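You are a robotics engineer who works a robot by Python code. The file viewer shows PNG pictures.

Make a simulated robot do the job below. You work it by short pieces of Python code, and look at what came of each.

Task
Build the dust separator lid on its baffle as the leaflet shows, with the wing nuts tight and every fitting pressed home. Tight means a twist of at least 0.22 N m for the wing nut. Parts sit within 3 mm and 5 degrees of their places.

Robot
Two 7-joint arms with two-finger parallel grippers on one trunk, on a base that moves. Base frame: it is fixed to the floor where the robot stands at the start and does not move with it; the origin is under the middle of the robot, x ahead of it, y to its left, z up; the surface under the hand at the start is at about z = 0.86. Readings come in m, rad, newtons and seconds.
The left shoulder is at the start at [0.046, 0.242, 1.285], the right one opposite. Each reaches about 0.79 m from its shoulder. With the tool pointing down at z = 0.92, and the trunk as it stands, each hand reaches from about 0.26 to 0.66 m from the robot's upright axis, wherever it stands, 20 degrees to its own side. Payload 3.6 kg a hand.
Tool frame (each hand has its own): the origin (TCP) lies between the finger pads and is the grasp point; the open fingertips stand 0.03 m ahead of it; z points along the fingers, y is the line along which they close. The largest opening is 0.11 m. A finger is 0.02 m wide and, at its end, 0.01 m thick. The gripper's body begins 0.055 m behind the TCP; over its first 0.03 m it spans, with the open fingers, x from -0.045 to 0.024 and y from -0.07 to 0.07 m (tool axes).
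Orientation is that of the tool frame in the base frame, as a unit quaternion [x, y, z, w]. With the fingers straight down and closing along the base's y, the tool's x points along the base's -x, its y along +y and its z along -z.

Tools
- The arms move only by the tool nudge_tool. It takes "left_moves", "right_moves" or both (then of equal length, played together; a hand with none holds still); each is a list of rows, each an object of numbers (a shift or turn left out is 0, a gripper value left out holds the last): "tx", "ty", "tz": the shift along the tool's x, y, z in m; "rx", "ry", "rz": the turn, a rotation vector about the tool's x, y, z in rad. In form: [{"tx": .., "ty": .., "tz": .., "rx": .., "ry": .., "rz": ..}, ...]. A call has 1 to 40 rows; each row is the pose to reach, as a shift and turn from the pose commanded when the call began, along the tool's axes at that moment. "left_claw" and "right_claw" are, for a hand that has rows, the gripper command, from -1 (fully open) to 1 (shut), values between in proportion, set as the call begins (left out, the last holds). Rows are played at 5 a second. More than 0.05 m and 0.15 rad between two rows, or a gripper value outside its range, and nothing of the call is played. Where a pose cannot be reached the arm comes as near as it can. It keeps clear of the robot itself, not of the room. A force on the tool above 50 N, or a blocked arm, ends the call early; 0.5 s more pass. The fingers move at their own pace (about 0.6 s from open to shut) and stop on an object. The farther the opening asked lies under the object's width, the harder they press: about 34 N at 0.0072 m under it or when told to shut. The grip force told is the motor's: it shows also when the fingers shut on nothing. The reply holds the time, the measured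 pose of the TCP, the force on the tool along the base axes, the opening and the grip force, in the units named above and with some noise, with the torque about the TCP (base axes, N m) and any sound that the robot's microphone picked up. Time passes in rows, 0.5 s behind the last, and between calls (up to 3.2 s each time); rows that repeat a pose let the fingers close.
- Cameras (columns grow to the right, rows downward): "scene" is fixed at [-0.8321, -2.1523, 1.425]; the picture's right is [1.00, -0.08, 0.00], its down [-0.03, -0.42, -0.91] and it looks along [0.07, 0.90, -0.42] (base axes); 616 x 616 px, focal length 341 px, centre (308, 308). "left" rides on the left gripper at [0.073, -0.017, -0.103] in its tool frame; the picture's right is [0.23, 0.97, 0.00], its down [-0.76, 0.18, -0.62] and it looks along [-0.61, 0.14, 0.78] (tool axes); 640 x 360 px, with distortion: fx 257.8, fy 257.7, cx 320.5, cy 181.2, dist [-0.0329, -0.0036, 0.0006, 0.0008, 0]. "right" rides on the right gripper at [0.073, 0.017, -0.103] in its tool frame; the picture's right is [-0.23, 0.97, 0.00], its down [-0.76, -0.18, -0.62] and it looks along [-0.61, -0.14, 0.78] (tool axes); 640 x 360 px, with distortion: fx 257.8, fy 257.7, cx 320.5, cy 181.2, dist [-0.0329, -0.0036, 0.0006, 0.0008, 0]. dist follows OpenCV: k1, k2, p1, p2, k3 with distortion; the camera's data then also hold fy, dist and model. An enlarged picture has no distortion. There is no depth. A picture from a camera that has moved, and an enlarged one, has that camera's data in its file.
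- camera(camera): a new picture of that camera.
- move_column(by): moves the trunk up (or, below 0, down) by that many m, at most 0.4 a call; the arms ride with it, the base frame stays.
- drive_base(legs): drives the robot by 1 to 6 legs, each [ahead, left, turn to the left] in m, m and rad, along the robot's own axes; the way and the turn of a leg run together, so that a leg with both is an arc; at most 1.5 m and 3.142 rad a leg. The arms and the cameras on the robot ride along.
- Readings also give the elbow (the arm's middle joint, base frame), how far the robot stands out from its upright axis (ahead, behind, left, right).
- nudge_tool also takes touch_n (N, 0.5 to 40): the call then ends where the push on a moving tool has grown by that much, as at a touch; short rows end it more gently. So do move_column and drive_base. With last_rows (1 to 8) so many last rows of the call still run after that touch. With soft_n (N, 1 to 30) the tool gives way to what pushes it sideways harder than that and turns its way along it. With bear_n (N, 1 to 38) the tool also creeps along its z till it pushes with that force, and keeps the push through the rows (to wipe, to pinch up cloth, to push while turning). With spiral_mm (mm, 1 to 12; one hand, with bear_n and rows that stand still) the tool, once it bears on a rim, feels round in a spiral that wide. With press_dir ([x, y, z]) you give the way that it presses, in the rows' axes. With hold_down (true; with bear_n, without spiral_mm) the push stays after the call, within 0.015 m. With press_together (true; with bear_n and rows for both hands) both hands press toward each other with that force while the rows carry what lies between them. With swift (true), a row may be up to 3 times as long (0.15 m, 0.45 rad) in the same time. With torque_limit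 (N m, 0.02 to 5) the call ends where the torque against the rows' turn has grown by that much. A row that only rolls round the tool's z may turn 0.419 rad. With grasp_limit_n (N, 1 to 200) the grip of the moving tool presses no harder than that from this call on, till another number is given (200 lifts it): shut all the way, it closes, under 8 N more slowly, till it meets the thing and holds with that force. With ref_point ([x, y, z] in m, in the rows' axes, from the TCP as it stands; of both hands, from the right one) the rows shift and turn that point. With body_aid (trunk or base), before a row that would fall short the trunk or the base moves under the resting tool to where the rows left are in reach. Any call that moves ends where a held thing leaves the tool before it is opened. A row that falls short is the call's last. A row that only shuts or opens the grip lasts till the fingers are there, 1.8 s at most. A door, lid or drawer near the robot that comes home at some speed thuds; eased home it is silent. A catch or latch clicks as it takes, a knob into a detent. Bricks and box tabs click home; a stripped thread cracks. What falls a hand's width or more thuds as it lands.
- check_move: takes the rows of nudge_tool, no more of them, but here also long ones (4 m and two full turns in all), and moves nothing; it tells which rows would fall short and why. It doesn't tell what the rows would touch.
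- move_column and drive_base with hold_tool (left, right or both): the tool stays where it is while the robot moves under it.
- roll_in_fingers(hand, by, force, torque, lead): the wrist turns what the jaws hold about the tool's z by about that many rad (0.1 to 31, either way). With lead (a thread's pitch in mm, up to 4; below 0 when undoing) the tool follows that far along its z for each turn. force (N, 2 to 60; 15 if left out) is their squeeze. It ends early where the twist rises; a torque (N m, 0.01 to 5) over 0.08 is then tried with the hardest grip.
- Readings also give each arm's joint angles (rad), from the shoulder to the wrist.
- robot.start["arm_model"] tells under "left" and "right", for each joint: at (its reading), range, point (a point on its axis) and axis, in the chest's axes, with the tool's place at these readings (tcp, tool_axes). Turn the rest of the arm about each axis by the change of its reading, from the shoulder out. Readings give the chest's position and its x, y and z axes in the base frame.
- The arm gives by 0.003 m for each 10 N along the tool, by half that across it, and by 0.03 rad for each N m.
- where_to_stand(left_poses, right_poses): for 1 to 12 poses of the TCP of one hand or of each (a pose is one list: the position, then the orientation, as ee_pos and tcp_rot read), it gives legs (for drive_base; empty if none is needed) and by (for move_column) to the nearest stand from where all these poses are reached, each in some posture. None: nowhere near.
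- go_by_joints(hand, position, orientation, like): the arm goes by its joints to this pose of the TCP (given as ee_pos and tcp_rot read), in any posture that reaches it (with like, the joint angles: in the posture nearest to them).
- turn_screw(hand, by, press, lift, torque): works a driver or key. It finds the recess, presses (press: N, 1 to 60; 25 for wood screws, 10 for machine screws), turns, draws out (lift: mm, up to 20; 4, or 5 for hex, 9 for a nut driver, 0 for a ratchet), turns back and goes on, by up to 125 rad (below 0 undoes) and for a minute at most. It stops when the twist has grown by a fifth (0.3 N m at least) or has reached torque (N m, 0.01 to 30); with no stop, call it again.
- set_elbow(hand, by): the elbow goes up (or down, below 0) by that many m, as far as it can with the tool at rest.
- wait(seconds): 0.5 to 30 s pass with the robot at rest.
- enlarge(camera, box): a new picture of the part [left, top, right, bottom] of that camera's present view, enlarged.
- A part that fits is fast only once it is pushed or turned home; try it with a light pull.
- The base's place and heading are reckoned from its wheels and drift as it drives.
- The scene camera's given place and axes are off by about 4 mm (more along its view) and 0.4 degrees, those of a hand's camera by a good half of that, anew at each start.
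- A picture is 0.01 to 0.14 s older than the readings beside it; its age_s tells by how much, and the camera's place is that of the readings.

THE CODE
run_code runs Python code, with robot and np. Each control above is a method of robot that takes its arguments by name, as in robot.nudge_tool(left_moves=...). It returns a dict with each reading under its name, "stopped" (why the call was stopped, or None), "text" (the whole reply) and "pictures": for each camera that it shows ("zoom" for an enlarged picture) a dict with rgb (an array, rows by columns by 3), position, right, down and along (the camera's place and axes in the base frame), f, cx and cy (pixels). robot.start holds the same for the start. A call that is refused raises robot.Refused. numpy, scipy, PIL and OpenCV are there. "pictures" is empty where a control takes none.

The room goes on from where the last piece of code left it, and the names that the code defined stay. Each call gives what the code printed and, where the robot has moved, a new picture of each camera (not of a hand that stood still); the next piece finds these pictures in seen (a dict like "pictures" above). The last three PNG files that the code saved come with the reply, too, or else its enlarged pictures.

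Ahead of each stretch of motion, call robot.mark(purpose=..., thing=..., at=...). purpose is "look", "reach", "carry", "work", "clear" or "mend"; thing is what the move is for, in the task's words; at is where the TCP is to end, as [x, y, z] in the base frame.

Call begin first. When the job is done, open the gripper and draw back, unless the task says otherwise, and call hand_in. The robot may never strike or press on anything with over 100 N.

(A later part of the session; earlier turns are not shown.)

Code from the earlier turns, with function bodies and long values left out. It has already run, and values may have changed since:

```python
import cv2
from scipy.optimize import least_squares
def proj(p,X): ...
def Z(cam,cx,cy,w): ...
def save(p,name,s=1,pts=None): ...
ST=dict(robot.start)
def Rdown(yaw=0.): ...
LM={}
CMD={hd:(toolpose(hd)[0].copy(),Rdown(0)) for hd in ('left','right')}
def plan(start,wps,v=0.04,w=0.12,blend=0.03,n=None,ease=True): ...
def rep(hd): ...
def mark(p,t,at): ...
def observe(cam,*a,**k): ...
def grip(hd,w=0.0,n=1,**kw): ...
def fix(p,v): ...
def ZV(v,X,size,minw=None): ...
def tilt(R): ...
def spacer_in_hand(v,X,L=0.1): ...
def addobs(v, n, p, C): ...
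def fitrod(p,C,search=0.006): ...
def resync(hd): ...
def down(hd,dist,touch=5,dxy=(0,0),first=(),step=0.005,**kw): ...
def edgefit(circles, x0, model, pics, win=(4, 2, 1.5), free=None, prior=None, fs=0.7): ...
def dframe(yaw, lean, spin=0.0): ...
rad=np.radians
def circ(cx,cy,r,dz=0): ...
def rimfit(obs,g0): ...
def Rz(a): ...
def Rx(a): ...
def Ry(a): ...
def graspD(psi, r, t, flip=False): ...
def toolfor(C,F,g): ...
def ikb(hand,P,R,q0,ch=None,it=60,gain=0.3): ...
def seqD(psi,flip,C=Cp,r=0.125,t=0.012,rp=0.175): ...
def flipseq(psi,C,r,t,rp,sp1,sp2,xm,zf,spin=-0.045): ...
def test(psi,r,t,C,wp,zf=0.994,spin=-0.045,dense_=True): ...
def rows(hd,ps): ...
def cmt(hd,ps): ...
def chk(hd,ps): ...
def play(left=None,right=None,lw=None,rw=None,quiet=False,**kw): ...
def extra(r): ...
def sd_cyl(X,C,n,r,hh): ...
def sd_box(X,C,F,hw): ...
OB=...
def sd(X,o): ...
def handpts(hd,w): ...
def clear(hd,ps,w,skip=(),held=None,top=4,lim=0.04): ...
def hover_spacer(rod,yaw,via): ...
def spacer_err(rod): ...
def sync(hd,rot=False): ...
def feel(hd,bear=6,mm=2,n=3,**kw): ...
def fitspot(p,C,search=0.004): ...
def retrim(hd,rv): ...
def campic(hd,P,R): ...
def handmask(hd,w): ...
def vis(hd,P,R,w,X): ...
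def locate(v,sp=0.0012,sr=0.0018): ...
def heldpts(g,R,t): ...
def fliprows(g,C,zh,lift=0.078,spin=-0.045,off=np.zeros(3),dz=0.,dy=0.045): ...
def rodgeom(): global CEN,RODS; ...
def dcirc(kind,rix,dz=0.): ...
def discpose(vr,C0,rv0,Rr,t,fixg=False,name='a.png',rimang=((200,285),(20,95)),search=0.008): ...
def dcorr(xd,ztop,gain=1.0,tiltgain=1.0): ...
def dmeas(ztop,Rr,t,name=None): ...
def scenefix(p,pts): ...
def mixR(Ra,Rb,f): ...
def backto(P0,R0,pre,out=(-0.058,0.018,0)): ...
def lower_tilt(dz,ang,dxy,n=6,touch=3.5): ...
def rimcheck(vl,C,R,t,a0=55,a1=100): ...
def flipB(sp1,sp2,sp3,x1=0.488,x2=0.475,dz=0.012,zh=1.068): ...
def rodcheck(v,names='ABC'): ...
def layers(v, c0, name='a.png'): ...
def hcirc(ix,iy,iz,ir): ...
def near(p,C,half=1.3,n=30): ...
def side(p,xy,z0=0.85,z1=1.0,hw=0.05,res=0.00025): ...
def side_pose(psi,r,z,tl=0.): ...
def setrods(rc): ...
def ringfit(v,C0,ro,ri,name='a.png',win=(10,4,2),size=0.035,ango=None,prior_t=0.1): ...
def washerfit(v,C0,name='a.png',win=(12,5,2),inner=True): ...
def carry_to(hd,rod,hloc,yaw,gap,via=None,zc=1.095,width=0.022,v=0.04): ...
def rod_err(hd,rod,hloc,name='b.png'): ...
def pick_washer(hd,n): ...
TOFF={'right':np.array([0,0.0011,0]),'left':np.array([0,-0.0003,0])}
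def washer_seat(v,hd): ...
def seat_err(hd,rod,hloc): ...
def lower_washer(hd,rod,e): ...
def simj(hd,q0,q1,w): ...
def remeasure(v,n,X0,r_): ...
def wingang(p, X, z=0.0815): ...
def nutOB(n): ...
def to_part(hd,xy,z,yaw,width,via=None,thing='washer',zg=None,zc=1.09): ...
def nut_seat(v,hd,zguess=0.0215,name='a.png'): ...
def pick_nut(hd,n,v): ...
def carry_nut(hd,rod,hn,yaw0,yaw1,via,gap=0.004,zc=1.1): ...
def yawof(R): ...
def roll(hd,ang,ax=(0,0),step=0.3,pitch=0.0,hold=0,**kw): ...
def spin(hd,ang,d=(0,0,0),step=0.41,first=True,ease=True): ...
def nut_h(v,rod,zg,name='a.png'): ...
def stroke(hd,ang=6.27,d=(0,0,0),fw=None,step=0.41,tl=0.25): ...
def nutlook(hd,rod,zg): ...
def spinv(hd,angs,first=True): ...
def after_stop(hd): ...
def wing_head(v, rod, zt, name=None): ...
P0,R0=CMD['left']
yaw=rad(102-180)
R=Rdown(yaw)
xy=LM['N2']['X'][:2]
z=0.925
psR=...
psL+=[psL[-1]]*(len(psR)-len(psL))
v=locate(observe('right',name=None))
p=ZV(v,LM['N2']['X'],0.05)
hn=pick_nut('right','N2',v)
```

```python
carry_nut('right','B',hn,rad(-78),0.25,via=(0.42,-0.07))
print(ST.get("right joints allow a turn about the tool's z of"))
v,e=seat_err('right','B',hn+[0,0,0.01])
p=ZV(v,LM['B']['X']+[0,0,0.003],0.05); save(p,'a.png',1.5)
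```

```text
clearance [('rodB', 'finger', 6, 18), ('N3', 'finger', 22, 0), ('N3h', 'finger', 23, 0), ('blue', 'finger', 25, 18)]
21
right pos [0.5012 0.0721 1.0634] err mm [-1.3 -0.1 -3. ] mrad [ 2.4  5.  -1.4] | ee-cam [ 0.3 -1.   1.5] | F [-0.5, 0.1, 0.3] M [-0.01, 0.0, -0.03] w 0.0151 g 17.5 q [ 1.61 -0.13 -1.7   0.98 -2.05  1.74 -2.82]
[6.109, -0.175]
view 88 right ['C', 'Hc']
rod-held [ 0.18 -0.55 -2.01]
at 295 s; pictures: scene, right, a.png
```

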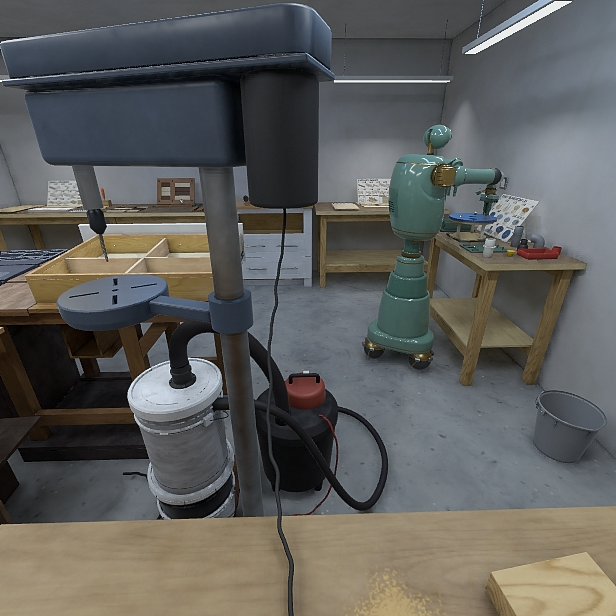

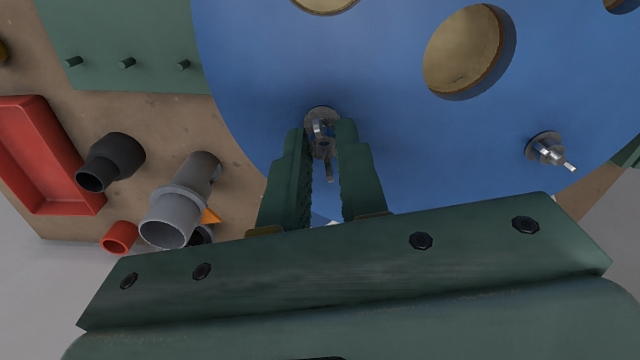

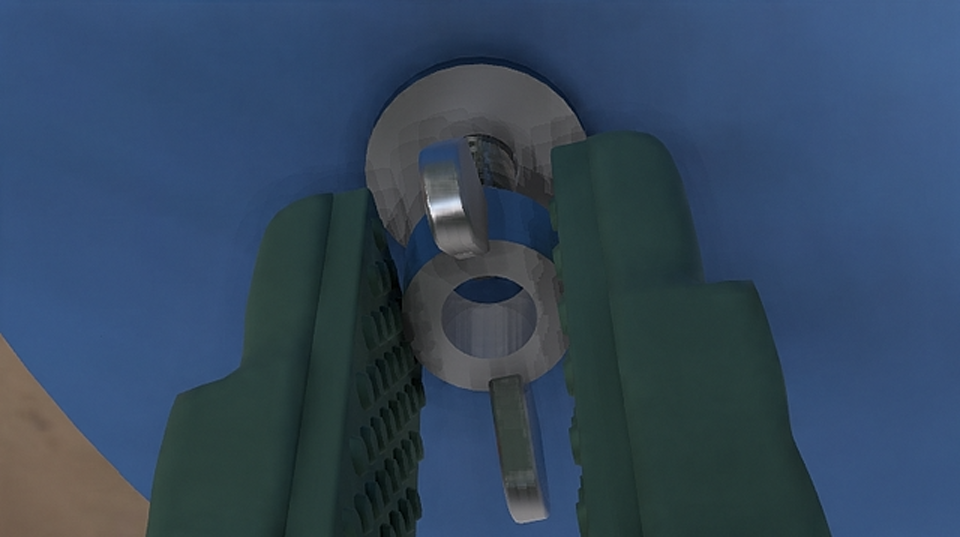

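```python
def keepfit(v,items):
    out={}
    for n,X,s in items:
        p=ZV(v,np.array(X),s)
        if p is not None: out[n]=p
    return out
FITS=[('grey',(0.6417,-0.0893,0.95),0.14),('black',(0.62,-0.198,0.90),0.11),('elbow',(0.765,-0.137,0.90),0.14),('cuff',(0.785,-0.27,0.885),0.09)]
F88=keepfit(v,FITS)
mark('carry','wing nut',CMD['right'][0]+[0,0,-0.016])
r=down('right',0.019,touch=3,dxy=(e[0]*0.6,e[1]*0.6),first=(0.001,0.0025,0.004),step=0.002)
print(r['stopped'])
v,e=seat_err('right','B',hn+[0,0,0.01])
hn2=nut_seat(v,'right',hn[2])
```

```text
>> ["stopped in row 9 (right hand): the force on the tool changed by as much as was asked; the commanded pose now lies on the row's line, as far along as the tool got"]
right pos [0.5009 0.0709 1.0532] err mm [-1.8 -1.   0.4] mrad [ 0.2  1.3 -1.3] | ee-cam [-0.7  0.6 -0.8] | F [0.5, 1.1, -0.2] M [0.02, -0.07, -0.02] w 0.0151 g 17.1 q [ 1.59 -0.13 -1.71  0.98 -2.05  1.72 -2.8 ]
stopped in row 9 (right hand): the force on the tool changed by as much as was asked; the commanded pose now lies on the row's line, as far along as the tool got
view 89 right ['C', 'Hc']
rod-held [1.01 0.59 9.15]
n 94 inl 0.62 med 0.29
hub top in tool mm [-1.06  1.15 21.73] tilt mrad [-1.  1.]
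at 297 s; pictures: scene, right, a.png
```

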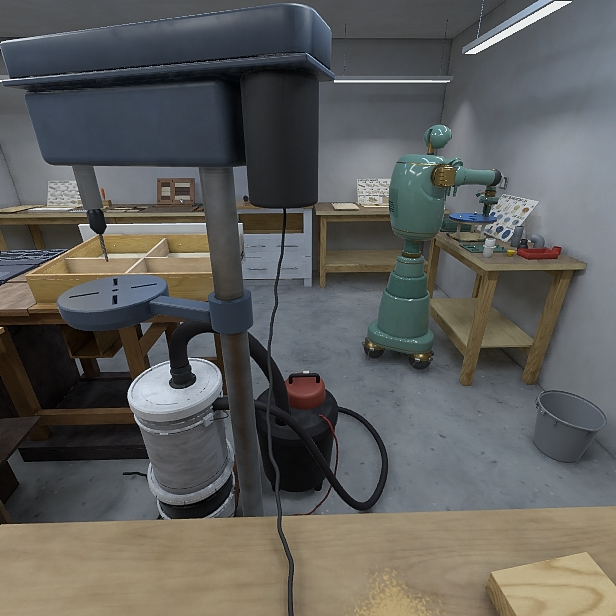

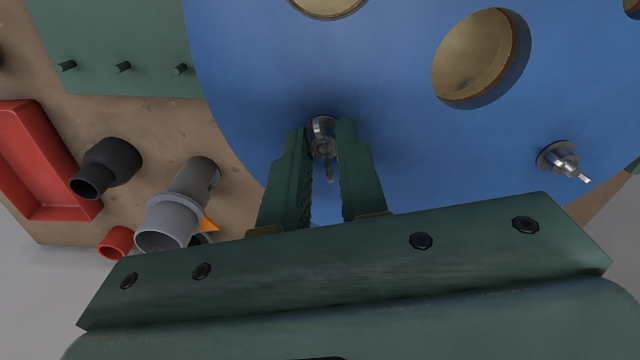

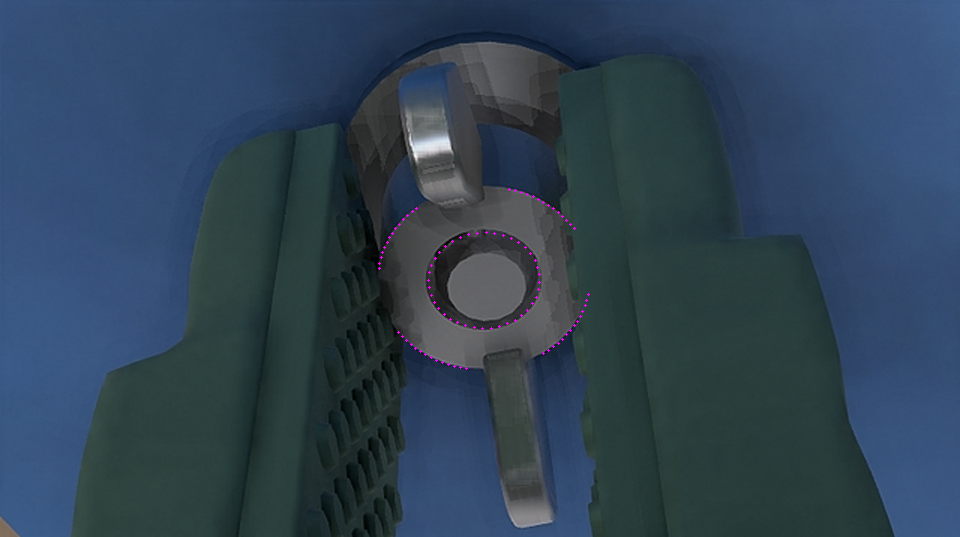

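```python
r=down('right',0.008,touch=4,dxy=(0.0003,0.0004),step=0.002)
print(r['stopped'])
v,e=seat_err('right','B',hn+[0,0,0.01])
hn2=nut_seat(v,'right',hn[2])
```

```text
>> ["stopped in row 4 (right hand): the force on the tool changed by as much as was asked; the commanded pose now lies on the row's line, as far along as the tool got"]
right pos [0.5016 0.0709 1.0487] err mm [-1.4 -1.3  0.1] mrad [2.2 6.1 0.4] | ee-cam [-1.4  0.4 -0.2] | F [-0.9, 2.1, -2.1] M [0.01, 0.03, -0.02] w 0.0151 g 17.7 q [ 1.59 -0.13 -1.72  0.97 -2.05  1.72 -2.81]
stopped in row 4 (right hand): the force on the tool changed by as much as was asked; the commanded pose now lies on the row's line, as far along as the tool got
view 90 right ['C', 'Hc']
rod-held [ 0.24  0.32 13.13]
n 82 inl 0.76 med 0.25
hub top in tool mm [-1.46  1.1  22.55] tilt mrad [ 3. -8.]
at 298 s; pictures: scene, right, a.png
```

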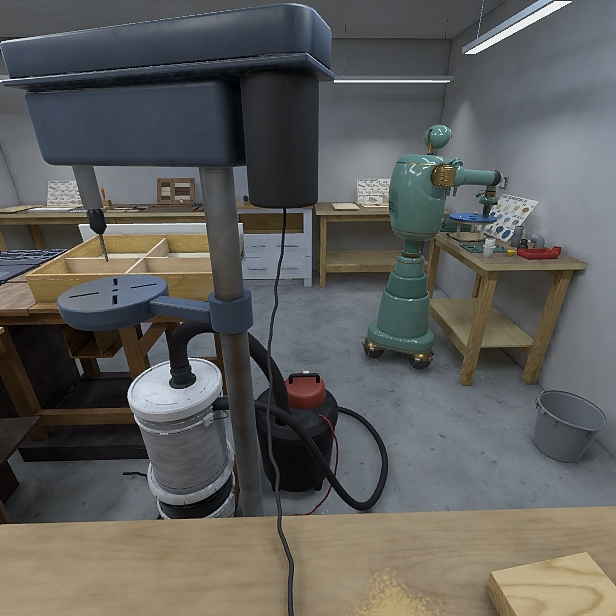

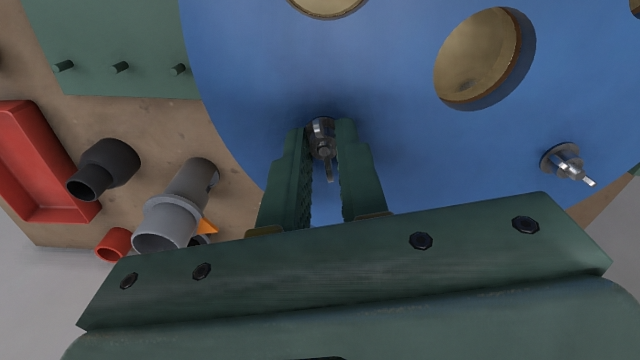

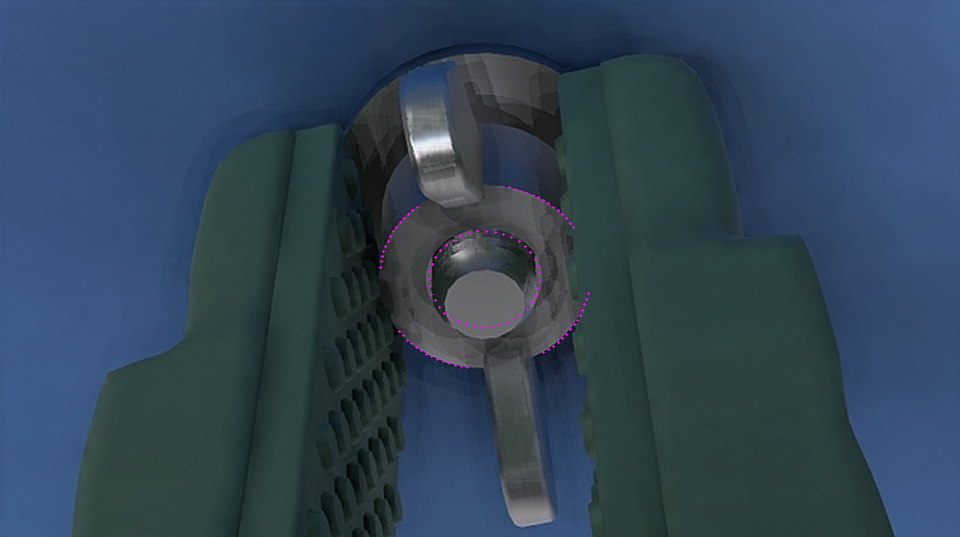

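```python
mark('work','wing nut',CMD['right'][0]+[0,0,-0.001])
print(cmt('right',spin('right',6.0,first=False)))
r=roll('right',6.0,ax=(-0.0008,0),step=0.35,bear_n=3,torque_limit=0.3); print(r['stopped'],r["right joints allow a turn about the tool's z of"])
rep('right')
v,zt=nutlook('right','B',1.0266)
```

```text
every row is in reach
None [0.0, -6.109]
right pos [0.503  0.0709 1.0481] err mm [-0.  -1.2 -0.5] mrad [ 7.4 -2.9 -4.1] | ee-cam [ 0.2  1.3 -0.8] | F [4.4, 4.3, 4.1] M [0.08, -0.12, 0.03] w 0.0142 g 18.2 q [ 1.28 -0.17 -1.15  0.98 -2.88  2.15  2.89]
view 91 right ['B', 'Hc', 'Hp']
rod in tool [ 0.31  1.69 17.5 ] yaw 30.5
hub top z 1.0261 gap to washer mm 3.05  = 15.3 rad
at 302 s; pictures: scene, right, a.png
```

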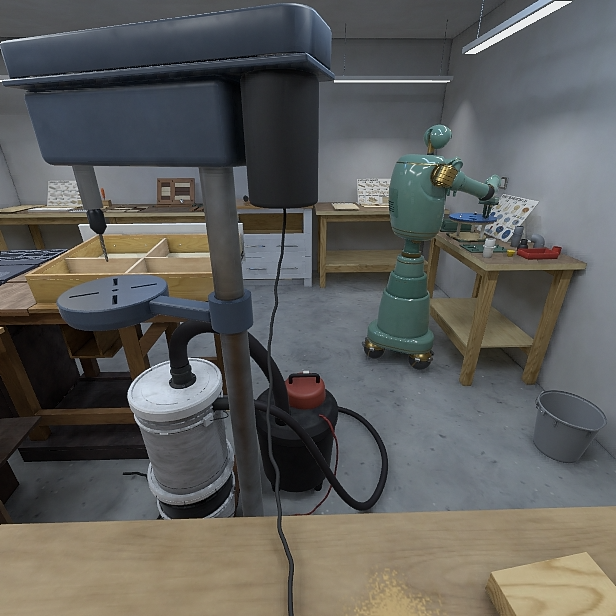

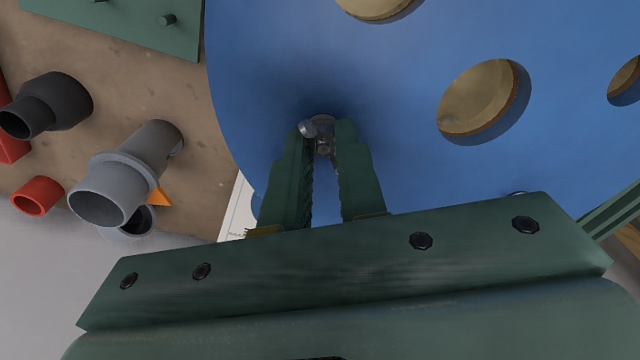

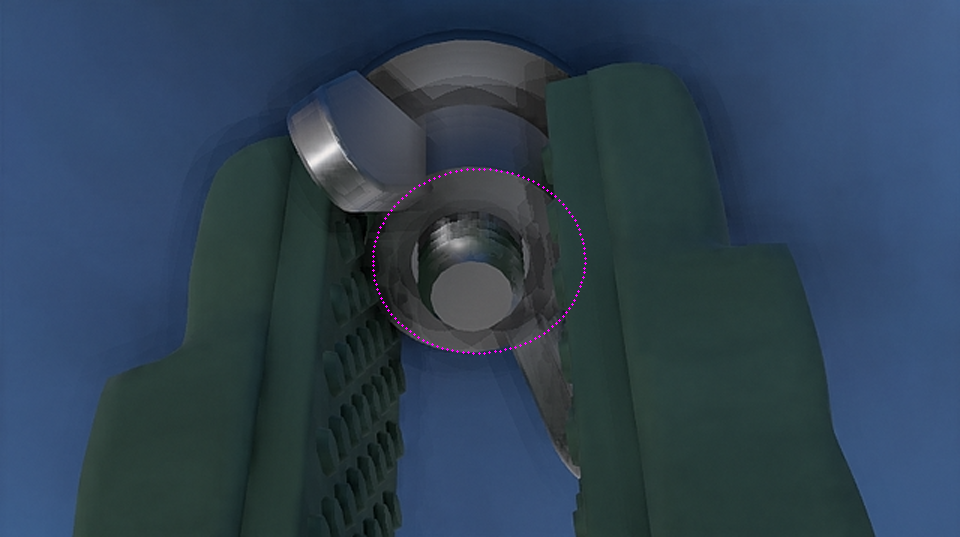

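```python
F91=keepfit(v,FITS)
ps=spin('right',-6.1,d=(0.0003,0.0008,-0.0005)); assert chk('right',ps); r=play(right=ps,rw=0.05)
v=locate(observe('right',name=None))
F92=keepfit(v,FITS)
rodcheck(v)
v,zt=nutlook('right','B',1.0263)
```

```text
right pos [0.5016 0.0722 1.0455] err mm [-1.8 -0.7 -2.6] mrad [5.  6.  2.4] | ee-cam [-0.5 -1.3  1.6] | F [-0.2, -0.3, 0.2] M [0.02, 0.0, -0.01] w 0.0501 g 0.0 q [ 1.68 -0.16 -1.91  0.97 -1.78  1.56 -2.87]
view 92 right ['B', 'Hc']
B [-0.27 -0.08  0.  ] 1.0
C [ 0.46 -0.63  0.  ] 0.94
view 93 right ['B', 'Hc']
rod in tool [-0.61  1.27 15.33] yaw 20.2
hub top z 1.0259 gap to washer mm 2.90  = 14.6 rad
at 307 s; pictures: scene, right, r.png, a.png
```

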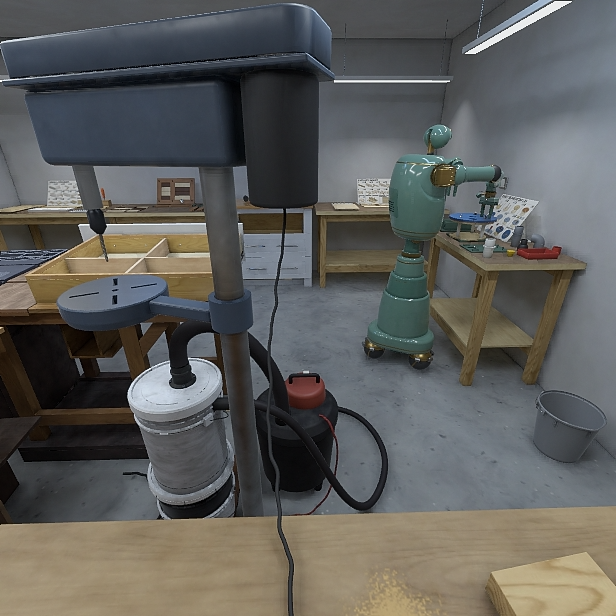

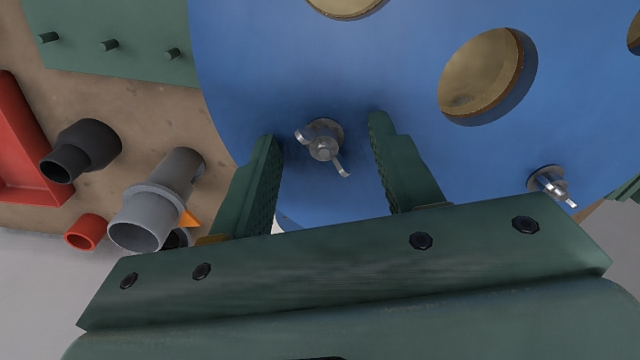

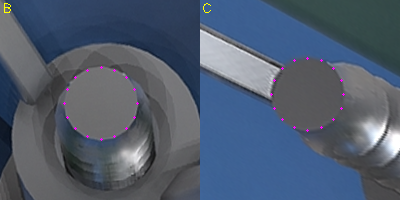

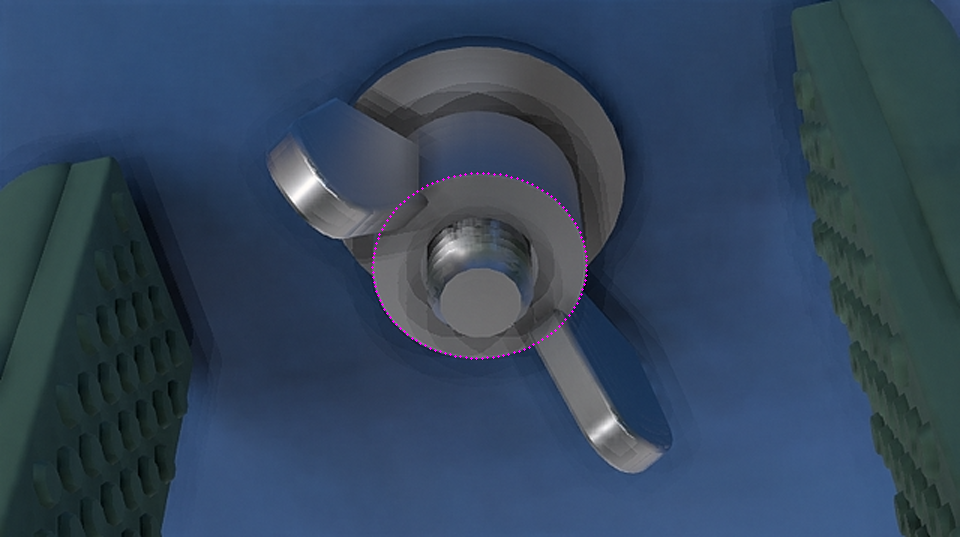

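```python
ps=spin('right',6.1); assert chk('right',ps)
r=play(right=ps,rw=0.019,torque_limit=0.25,grasp_limit_n=16); print(r['stopped'])
if not r['stopped']:
    r=stroke('right',ang=6.1,d=(0,0,0.001)); print(r['stopped'])
v,zt=nutlook('right','B',1.0236)
```

```text
right pos [0.503  0.0704 1.0476] err mm [-0.4 -2.5 -0.5] mrad [ 2.1  3.3 -5.1] | ee-cam [0.9 0.4 0.2] | F [1.4, -1.0, 1.1] M [-0.07, -0.03, -0.02] w 0.0185 g 0.4 q [ 1.38 -0.14 -1.35  0.96 -2.58  2.    3.02]
None
right pos [0.5034 0.0717 1.0481] err mm [ 0.  -1.2 -1. ] mrad [-0.1  6.1 -3.7] | ee-cam [ 0.7 -0.4  0.1] | F [1.5, -0.3, -1.0] M [0.0, -0.05, 0.03] w 0.019 g 0.6 q [ 1.38 -0.15 -1.34  0.96 -2.59  2.    3.01]
None
view 94 right ['B', 'Hc', 'Hp']
rod in tool [ 0.29  1.51 17.17] yaw 30.5
hub top z 1.0238 gap to washer mm 0.75  = 3.8 rad
at 322 s; pictures: scene, right, a.png
```

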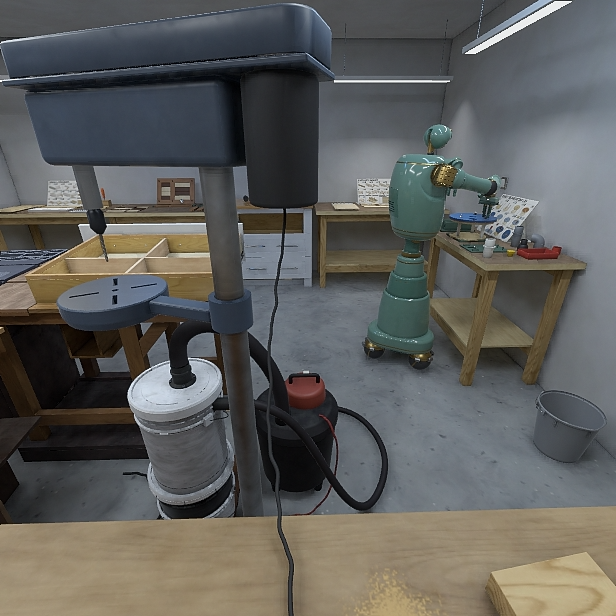

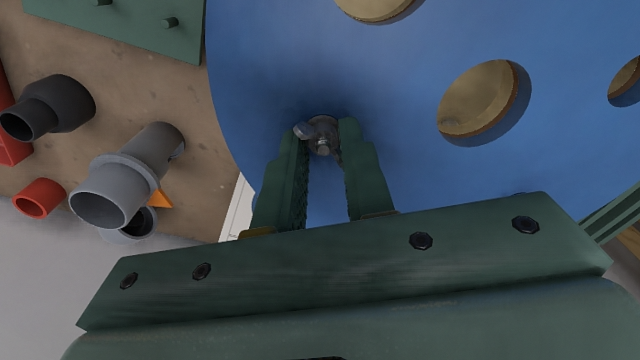

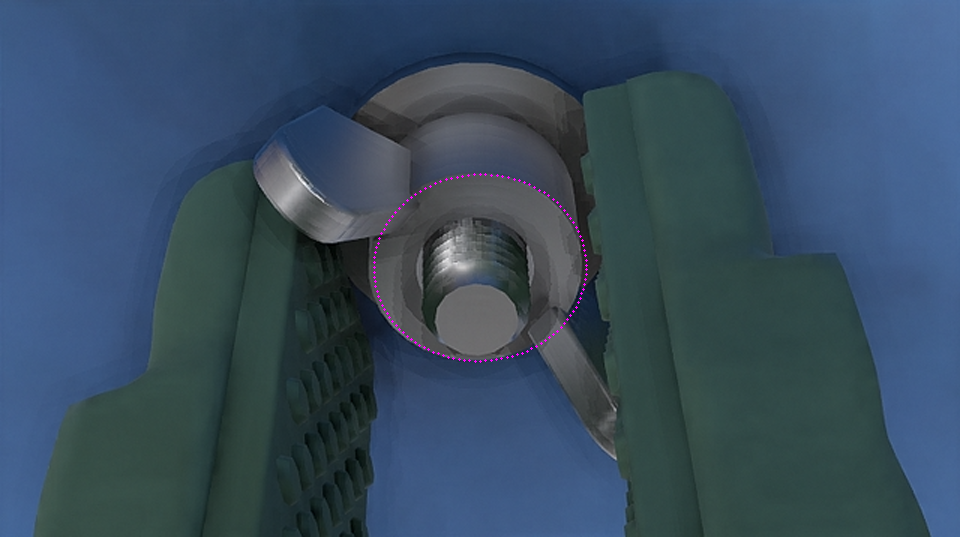

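```python
def last_stroke(hd,back=6.1,fast=3.0,d=(0,0,0),w=0.018,tl=0.28,slow=0.2):
    ps=spin(hd,-back,d=d); assert chk(hd,ps); play(**{hd:ps,hd[0]+'w':0.05},quiet=True)
    y0=yawof(CMD[hd][1]); a=[0.2]
    while a[-1]<fast-0.2: a.append(a[-1]+0.4)
    while a[-1]<back-1e-6: a.append(min(back,a[-1]+slow))
    r=play(**{hd:spinv(hd,a),hd[0]+'w':w},torque_limit=tl,grasp_limit_n=16,quiet=True)
    after_stop(hd); print('turned',round((y0-yawof(CMD[hd][1]))%(2*np.pi),2),'M',r[hd+'_moment'],'F',r[hd+'_wrist_force'],r[hd+'_width'],r[hd+'_finger_force']); return r
r=last_stroke('right',fast=3.4)
v,zt=nutlook('right','B',1.0226)
```

```text
turned 6.1 M [0.0, -0.08, 0.12] F [2.5, 1.9, 1.0] 0.0189 4.0
view 95 right ['B', 'Hc', 'Hp']
rod in tool [ 0.01  1.79 16.73] yaw 30.5
hub top z 1.0228 gap to washer mm -0.25  = -1.3 rad
at 332 s; pictures: scene, a.png
```

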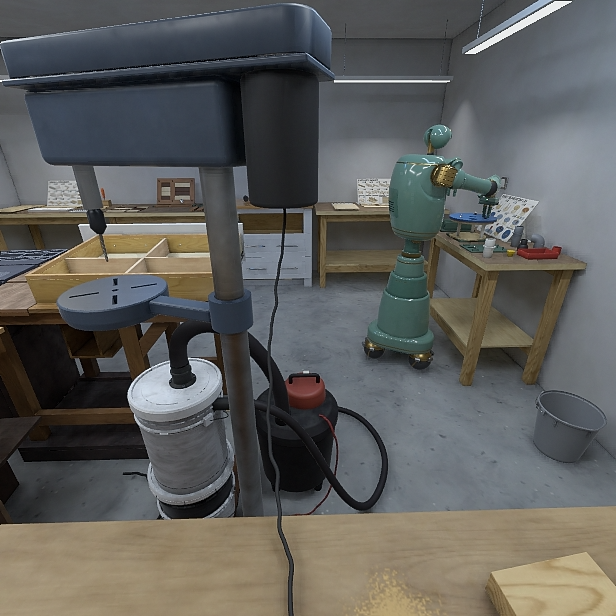

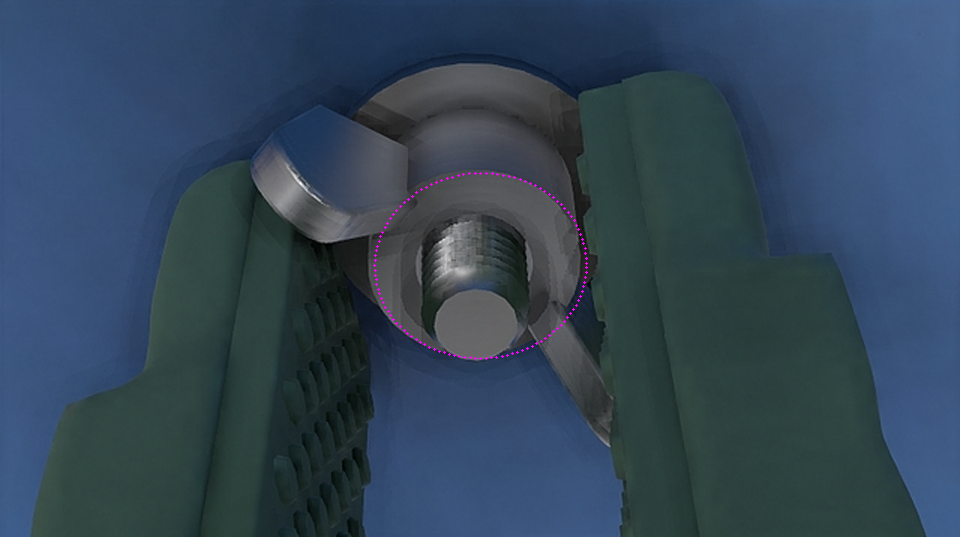

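```python
r=last_stroke('right',back=3.2,fast=0,w=0.015,tl=0.34,slow=0.12)
v,zt=nutlook('right','B',1.0226)
```

```text
>> ['stopped in row 22 (right hand): the torque grew by the amount asked; the commanded pose is now the measured one']
turned 2.42 M [0.07, -0.03, 0.28] F [2.1, 1.6, -0.4] 0.0176 10.5
view 96 right ['A', 'B', 'P3', 'Hc', 'Hi']
drop (np.float64(0.004117615192789426), 'P3')
rod in tool [ 1.09  0.74 16.3 ] yaw 75.2
hub top z 1.0218 gap to washer mm -1.25  = -6.3 rad
at 343 s; pictures: scene, right, a.png
```

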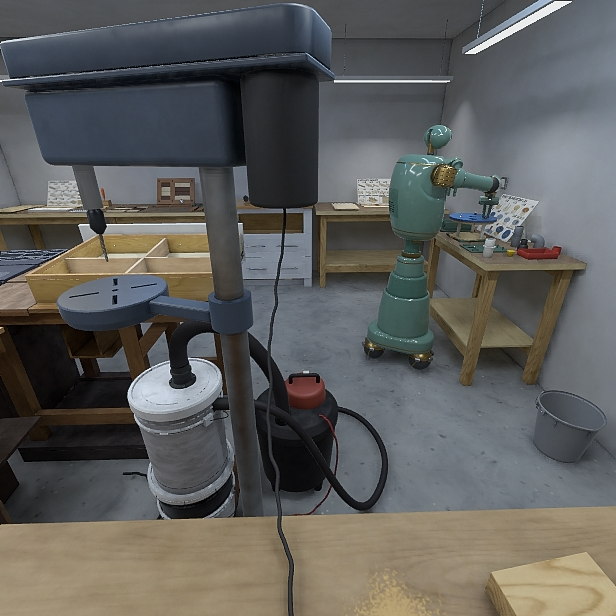

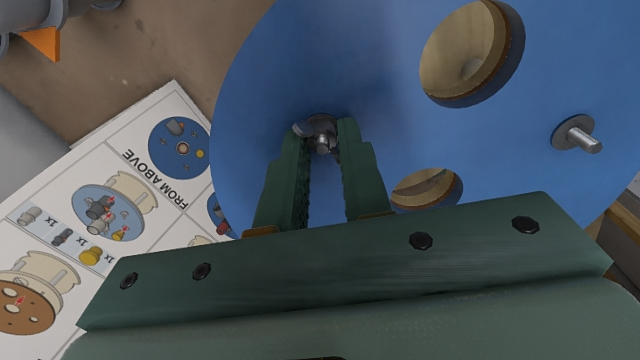

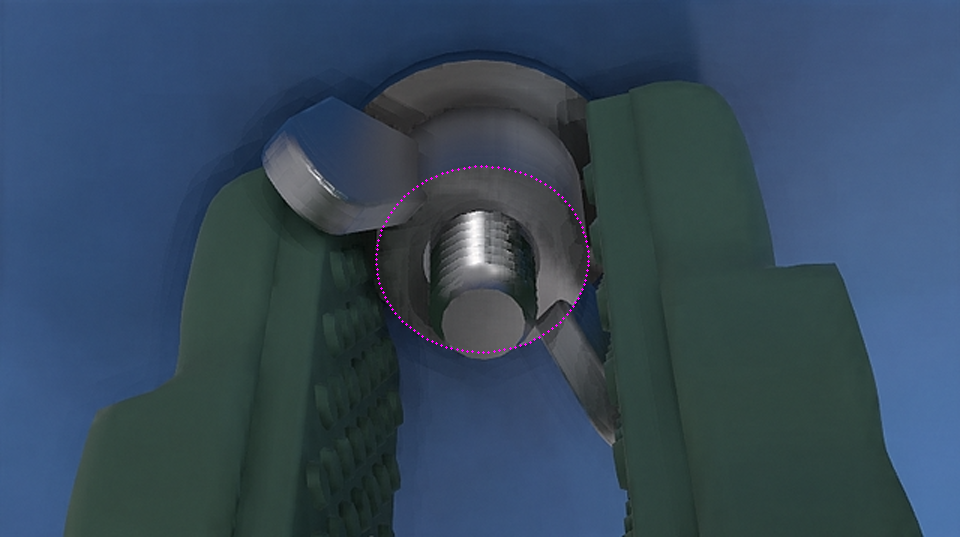

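```python
LM['P3']['on']=False
L96=[fix(Z('right',182,148,130),v), fix(Z('right',110,205,200),v)]
F96=keepfit(v,[('ptr',(0.6417,-0.05,0.95),0.07)])
save(L96[0],'a.png',1.5); save(L96[1],'b.png',1.5)
```

```text
at 343 s; pictures: a.png, b.png
```

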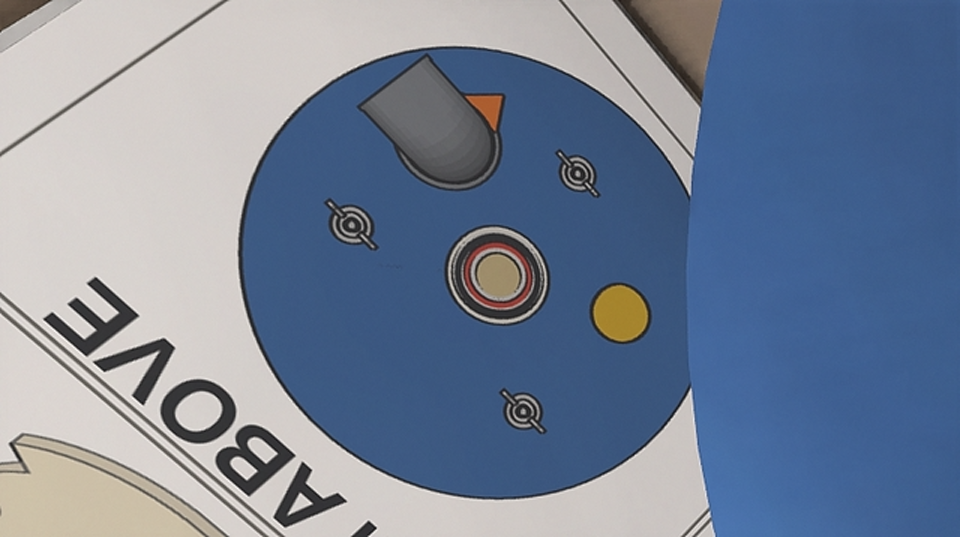

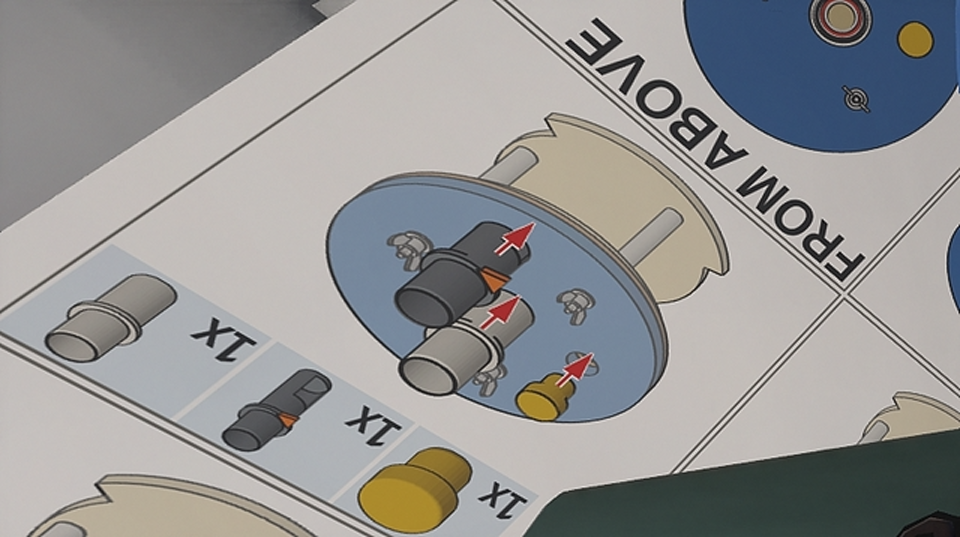

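```python
im=L96[0]['rgb']; s=1.5
src=(np.array([(577,173),(351,224),(522,411),(498,275),(620,313)],float)+0.5)/s-0.5
dst=np.array([LM['A']['X'][:2],LM['B']['X'][:2],LM['C']['X'][:2],LM['Hc']['X'][:2],LM['Hp']['X'][:2]])-LM['Hc']['X'][:2]
# add the lid's outline (R=0.15) as constraint
g=im.astype(float); blue=(g[...,2]-g[...,0]>40)&(g[...,2]>g[...,1]+20)
from scipy import ndimage as ni
lab,n=ni.label(blue); m=ni.binary_fill_holes(lab==lab[int(400/s),int(380/s)])
ed=m&~ni.binary_erosion(m); yy,xx=np.nonzero(ed); k=(xx<660/s)&~((xx>330/s)&(xx<440/s)&(yy<120/s)); E=np.c_[xx[k],yy[k]][::6].astype(float)
def HH(h,p): q=np.c_[p,np.ones(len(p))]@np.r_[h,1].reshape(3,3).T; return q[:,:2]/q[:,2:]
A_,_=cv2.estimateAffine2D(src,dst,method=cv2.LMEDS) if False else (np.linalg.lstsq(np.c_[src,np.ones(5)],dst,rcond=None)[0].T,0)
x0=np.r_[A_.ravel(),0,0,0.15]
def f(x): return np.r_[(HH(x[:8],src)-dst).ravel()*1000,(np.linalg.norm(HH(x[:8],E),axis=1)-x[8])*300]
o=least_squares(f,x0,x_scale=np.r_[1e-4,1e-4,1e-2,1e-4,1e-4,1e-2,1e-4,1e-4,1e-2],loss='soft_l1'); Hl=o.x[:8]; print('R',o.x[8],'res',f(o.x)[:10].round(2),np.abs(f(o.x)[10:]/0.3).mean())
Hm=np.r_[Hl,1].reshape(3,3)
res=0.00035; N=900
Mv=np.array([[0,-1/res,N/2],[-1/res,0,N/2],[0,0,1]])
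top=cv2.warpPerspective(im,Mv@Hm,(N,N),flags=cv2.INTER_CUBIC)
P=lambda u,v_:HH(Hl,(np.array([[u,v_]],float)+0.5)/s-0.5)[0]
hi=LM['Hi']['X'][:2]-LM['Hc']['X'][:2]
tip=P(504,95)-hi; c1=P(359,106)-hi; c2=P(428,55)-hi
print('tip',tip,np.degrees(np.arctan2(tip[1],tip[0])),np.linalg.norm(tip))
mid=(c1+c2)/2; d=c2-c1; print('mouth mid',mid,np.degrees(np.arctan2(mid[1],mid[0])),np.linalg.norm(mid),'normal',np.degrees(np.arctan2(d[1],d[0]))+90,np.linalg.norm(d))
print('inlet bearing',np.degrees(np.arctan2(hi[1],hi[0])),'A bearing',np.degrees(np.arctan2(*dst[0][::-1])))
save(top,'a.png',1,[(N/2-q[1]/res,N/2-q[0]/res) for q in list(dst)+[hi]+[hi+0.0325*np.array([np.cos(t),np.sin(t)]) for t in np.linspace(0,6.28,40)]])
```

```text
R 0.14788412204177828 res [ 0.6  -0.3   0.23 -0.41  0.16 -0.52 -0.68  1.11 -0.19  0.28] 0.2352300948289158
tip [-0.05    0.0036] 175.92876600841714 0.05008920337509474
mouth mid [-0.0027 -0.0454] -93.36206707649453 0.045471791135336004 normal 266.8494845718077 0.057084184810418326
inlet bearing -117.39191804109701 A bearing -173.07939573833767
at 343 s; pictures: a.png
```

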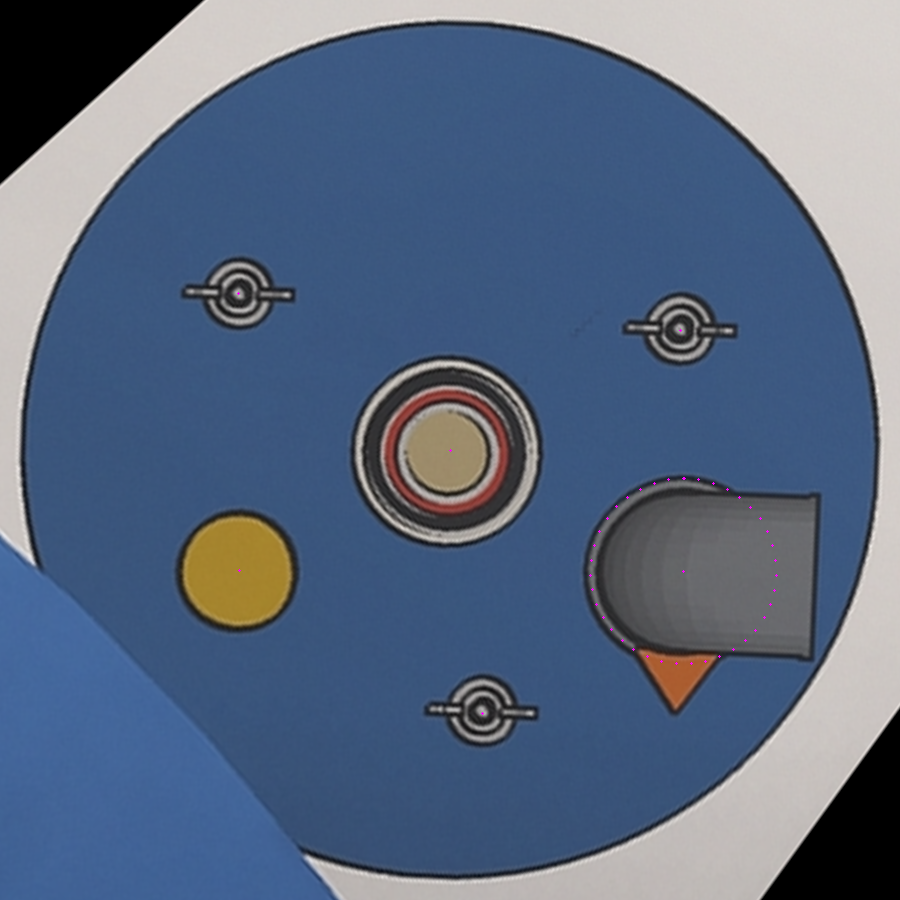

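```python
PTR_T=rad(177.3); ELB_T=rad(-92.7)
REF0={k:LM[k]['X'].copy() for k in ('A','B','C','Hc','Hi','Hp')}
P0,R0=CMD['right']; ya=yawof(R0)-2*np.pi; yb=rad(82-180); Y=lambda f:Rdown(ya+(yb-ya)*f); R=Rdown(yb)
xy=LM['N3']['X'][:2]+[0.002,0.001]; z=0.926
w=[(P0+[0,0,0.035],R0),(np.r_[P0[:2]+[-0.01,-0.02],1.095],Y(0.08)),(np.r_[0.42,-0.06,1.095],Y(0.45)),(np.r_[0.36,-0.14,1.07],Y(0.8)),(np.r_[xy,z+0.08],R),(np.r_[xy,z+0.03],R)]
ps=[(P0,R0)]+plan(CMD['right'],w,blend=0.025,v=0.035,w=0.14)[:-1]+[(np.r_[xy,z+dz],R) for dz in (0.022,0.012,0.005,0.001,0,0)]
print(len(ps)); clear('right',ps[4:],0.028,skip=('bench',),lim=0.06,top=8)
ok=chk('right',ps); print(ok)
```

```text
34
clearance [('N3', 'finger', 13, 28), ('N3h', 'finger', 18, 28), ('rodB', 'finger', 35, 0), ('blue', 'finger', 54, 0)]
True
at 343 s; pictures: scene
```

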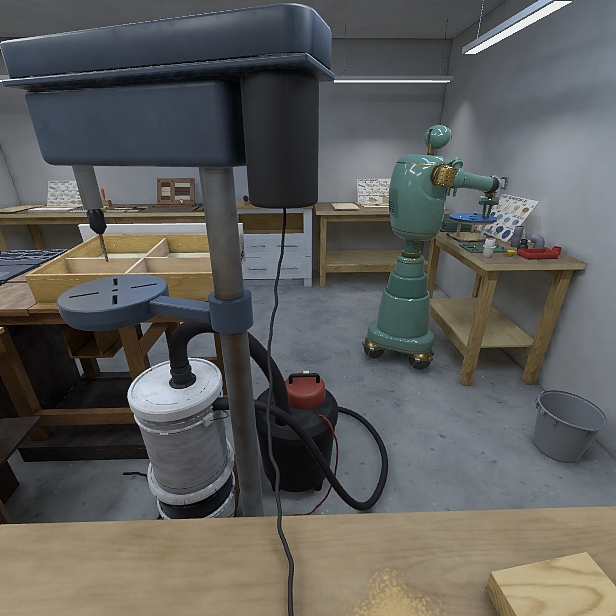

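```python
mark('reach','wing nut',np.r_[LM['N3']['X'][:2],0.9003])
r=play(right=ps,rw=0.028)
v=locate(observe('right',name=None))
print('nut in tool',((v['tR'].T@(LM['N3']['X']-v['tP'])-TOFF['right'])*1000).round(2))
p=ZV(v,LM['N3']['X'],0.06); save(p,'a.png',1.5,proj(p,LM['N3']['X'])-0.5)
print('wing',np.degrees(wingang(p,LM['N3']['X'])))
```

```text
right pos [ 0.3402 -0.1568  0.9228] err mm [-1.1  0.3 -3.2] mrad [ 8.8 -2.6 -0.6] | ee-cam [-0.1  0.2  0.8] | F [-0.7, 0.1, -0.6] M [-0.03, 0.0, 0.01] w 0.0284 g 0.1 q [ 1.48  0.66 -2.06  2.07 -2.36  1.33 -0.28]
view 97 right ['N3', 'P8']
nut in tool [-1.56  0.97 44.49]
wing 82.5
at 351 s; pictures: scene, right, a.png
```

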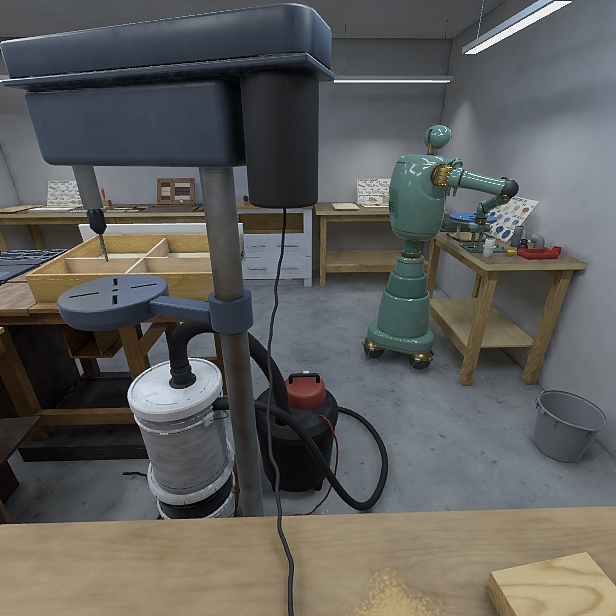

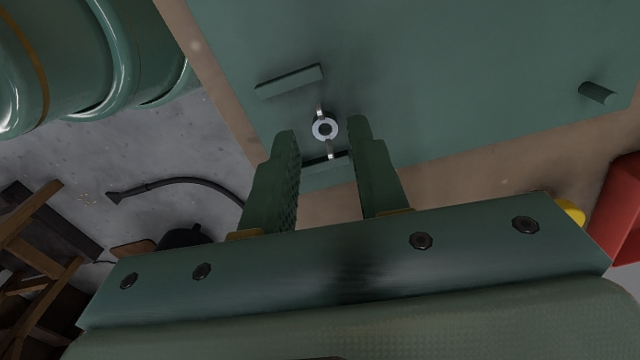

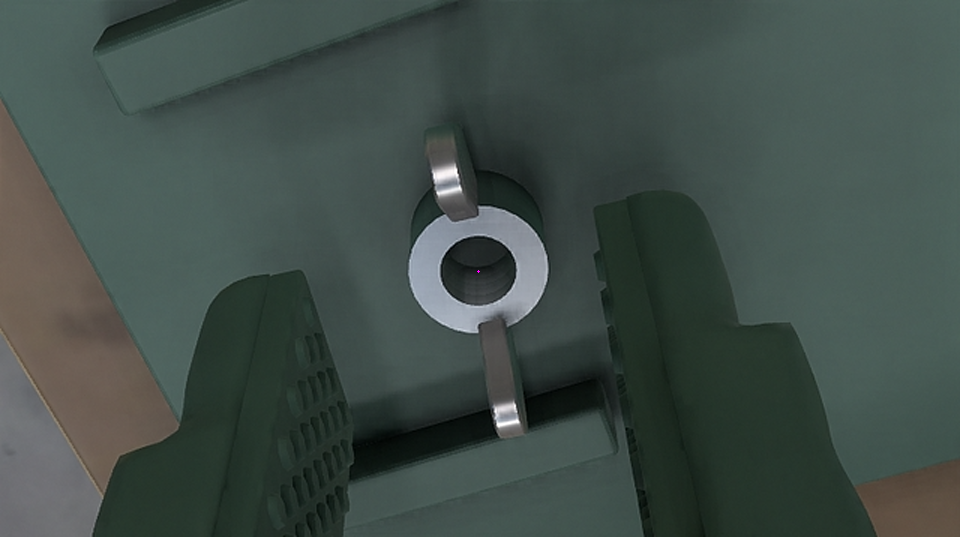

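```python
hn=pick_nut('right','N3',v)
for yw in (0.3,0.6,0.8,1.0):
    X=LM['A']['X']; ps=[(np.r_[CMD['right'][0][:2],1.09],CMD['right'][1]),(np.r_[X[:2],1.09],Rdown(yw-1.0)),(np.r_[X[:2],1.048],Rdown(yw))]
    print(yw,cmt('right',ps))
```

```text
right pos [ 0.3416 -0.1562  0.8984] err mm [-0.3  1.8 -4.5] mrad [ 7.5 -0.1 -1.4] | ee-cam [-1.6  0.2  0.8] | F [0.6, -0.6, 1.7] M [-0.03, 0.0, -0.01] w 0.0151 g 20.7 q [ 1.43  0.64 -2.06  2.01 -2.39  1.29 -0.27]
view 98 right []
n 97 inl 0.58 med 0.47
hub top in tool mm [-1.39  1.23 19.88] tilt mrad [ 9. -4.]
0.3 every row is in reach
0.6 every row is in reach
0.8 every row is in reach
1.0 every row is in reach
at 353 s; pictures: scene, right, a.png
```

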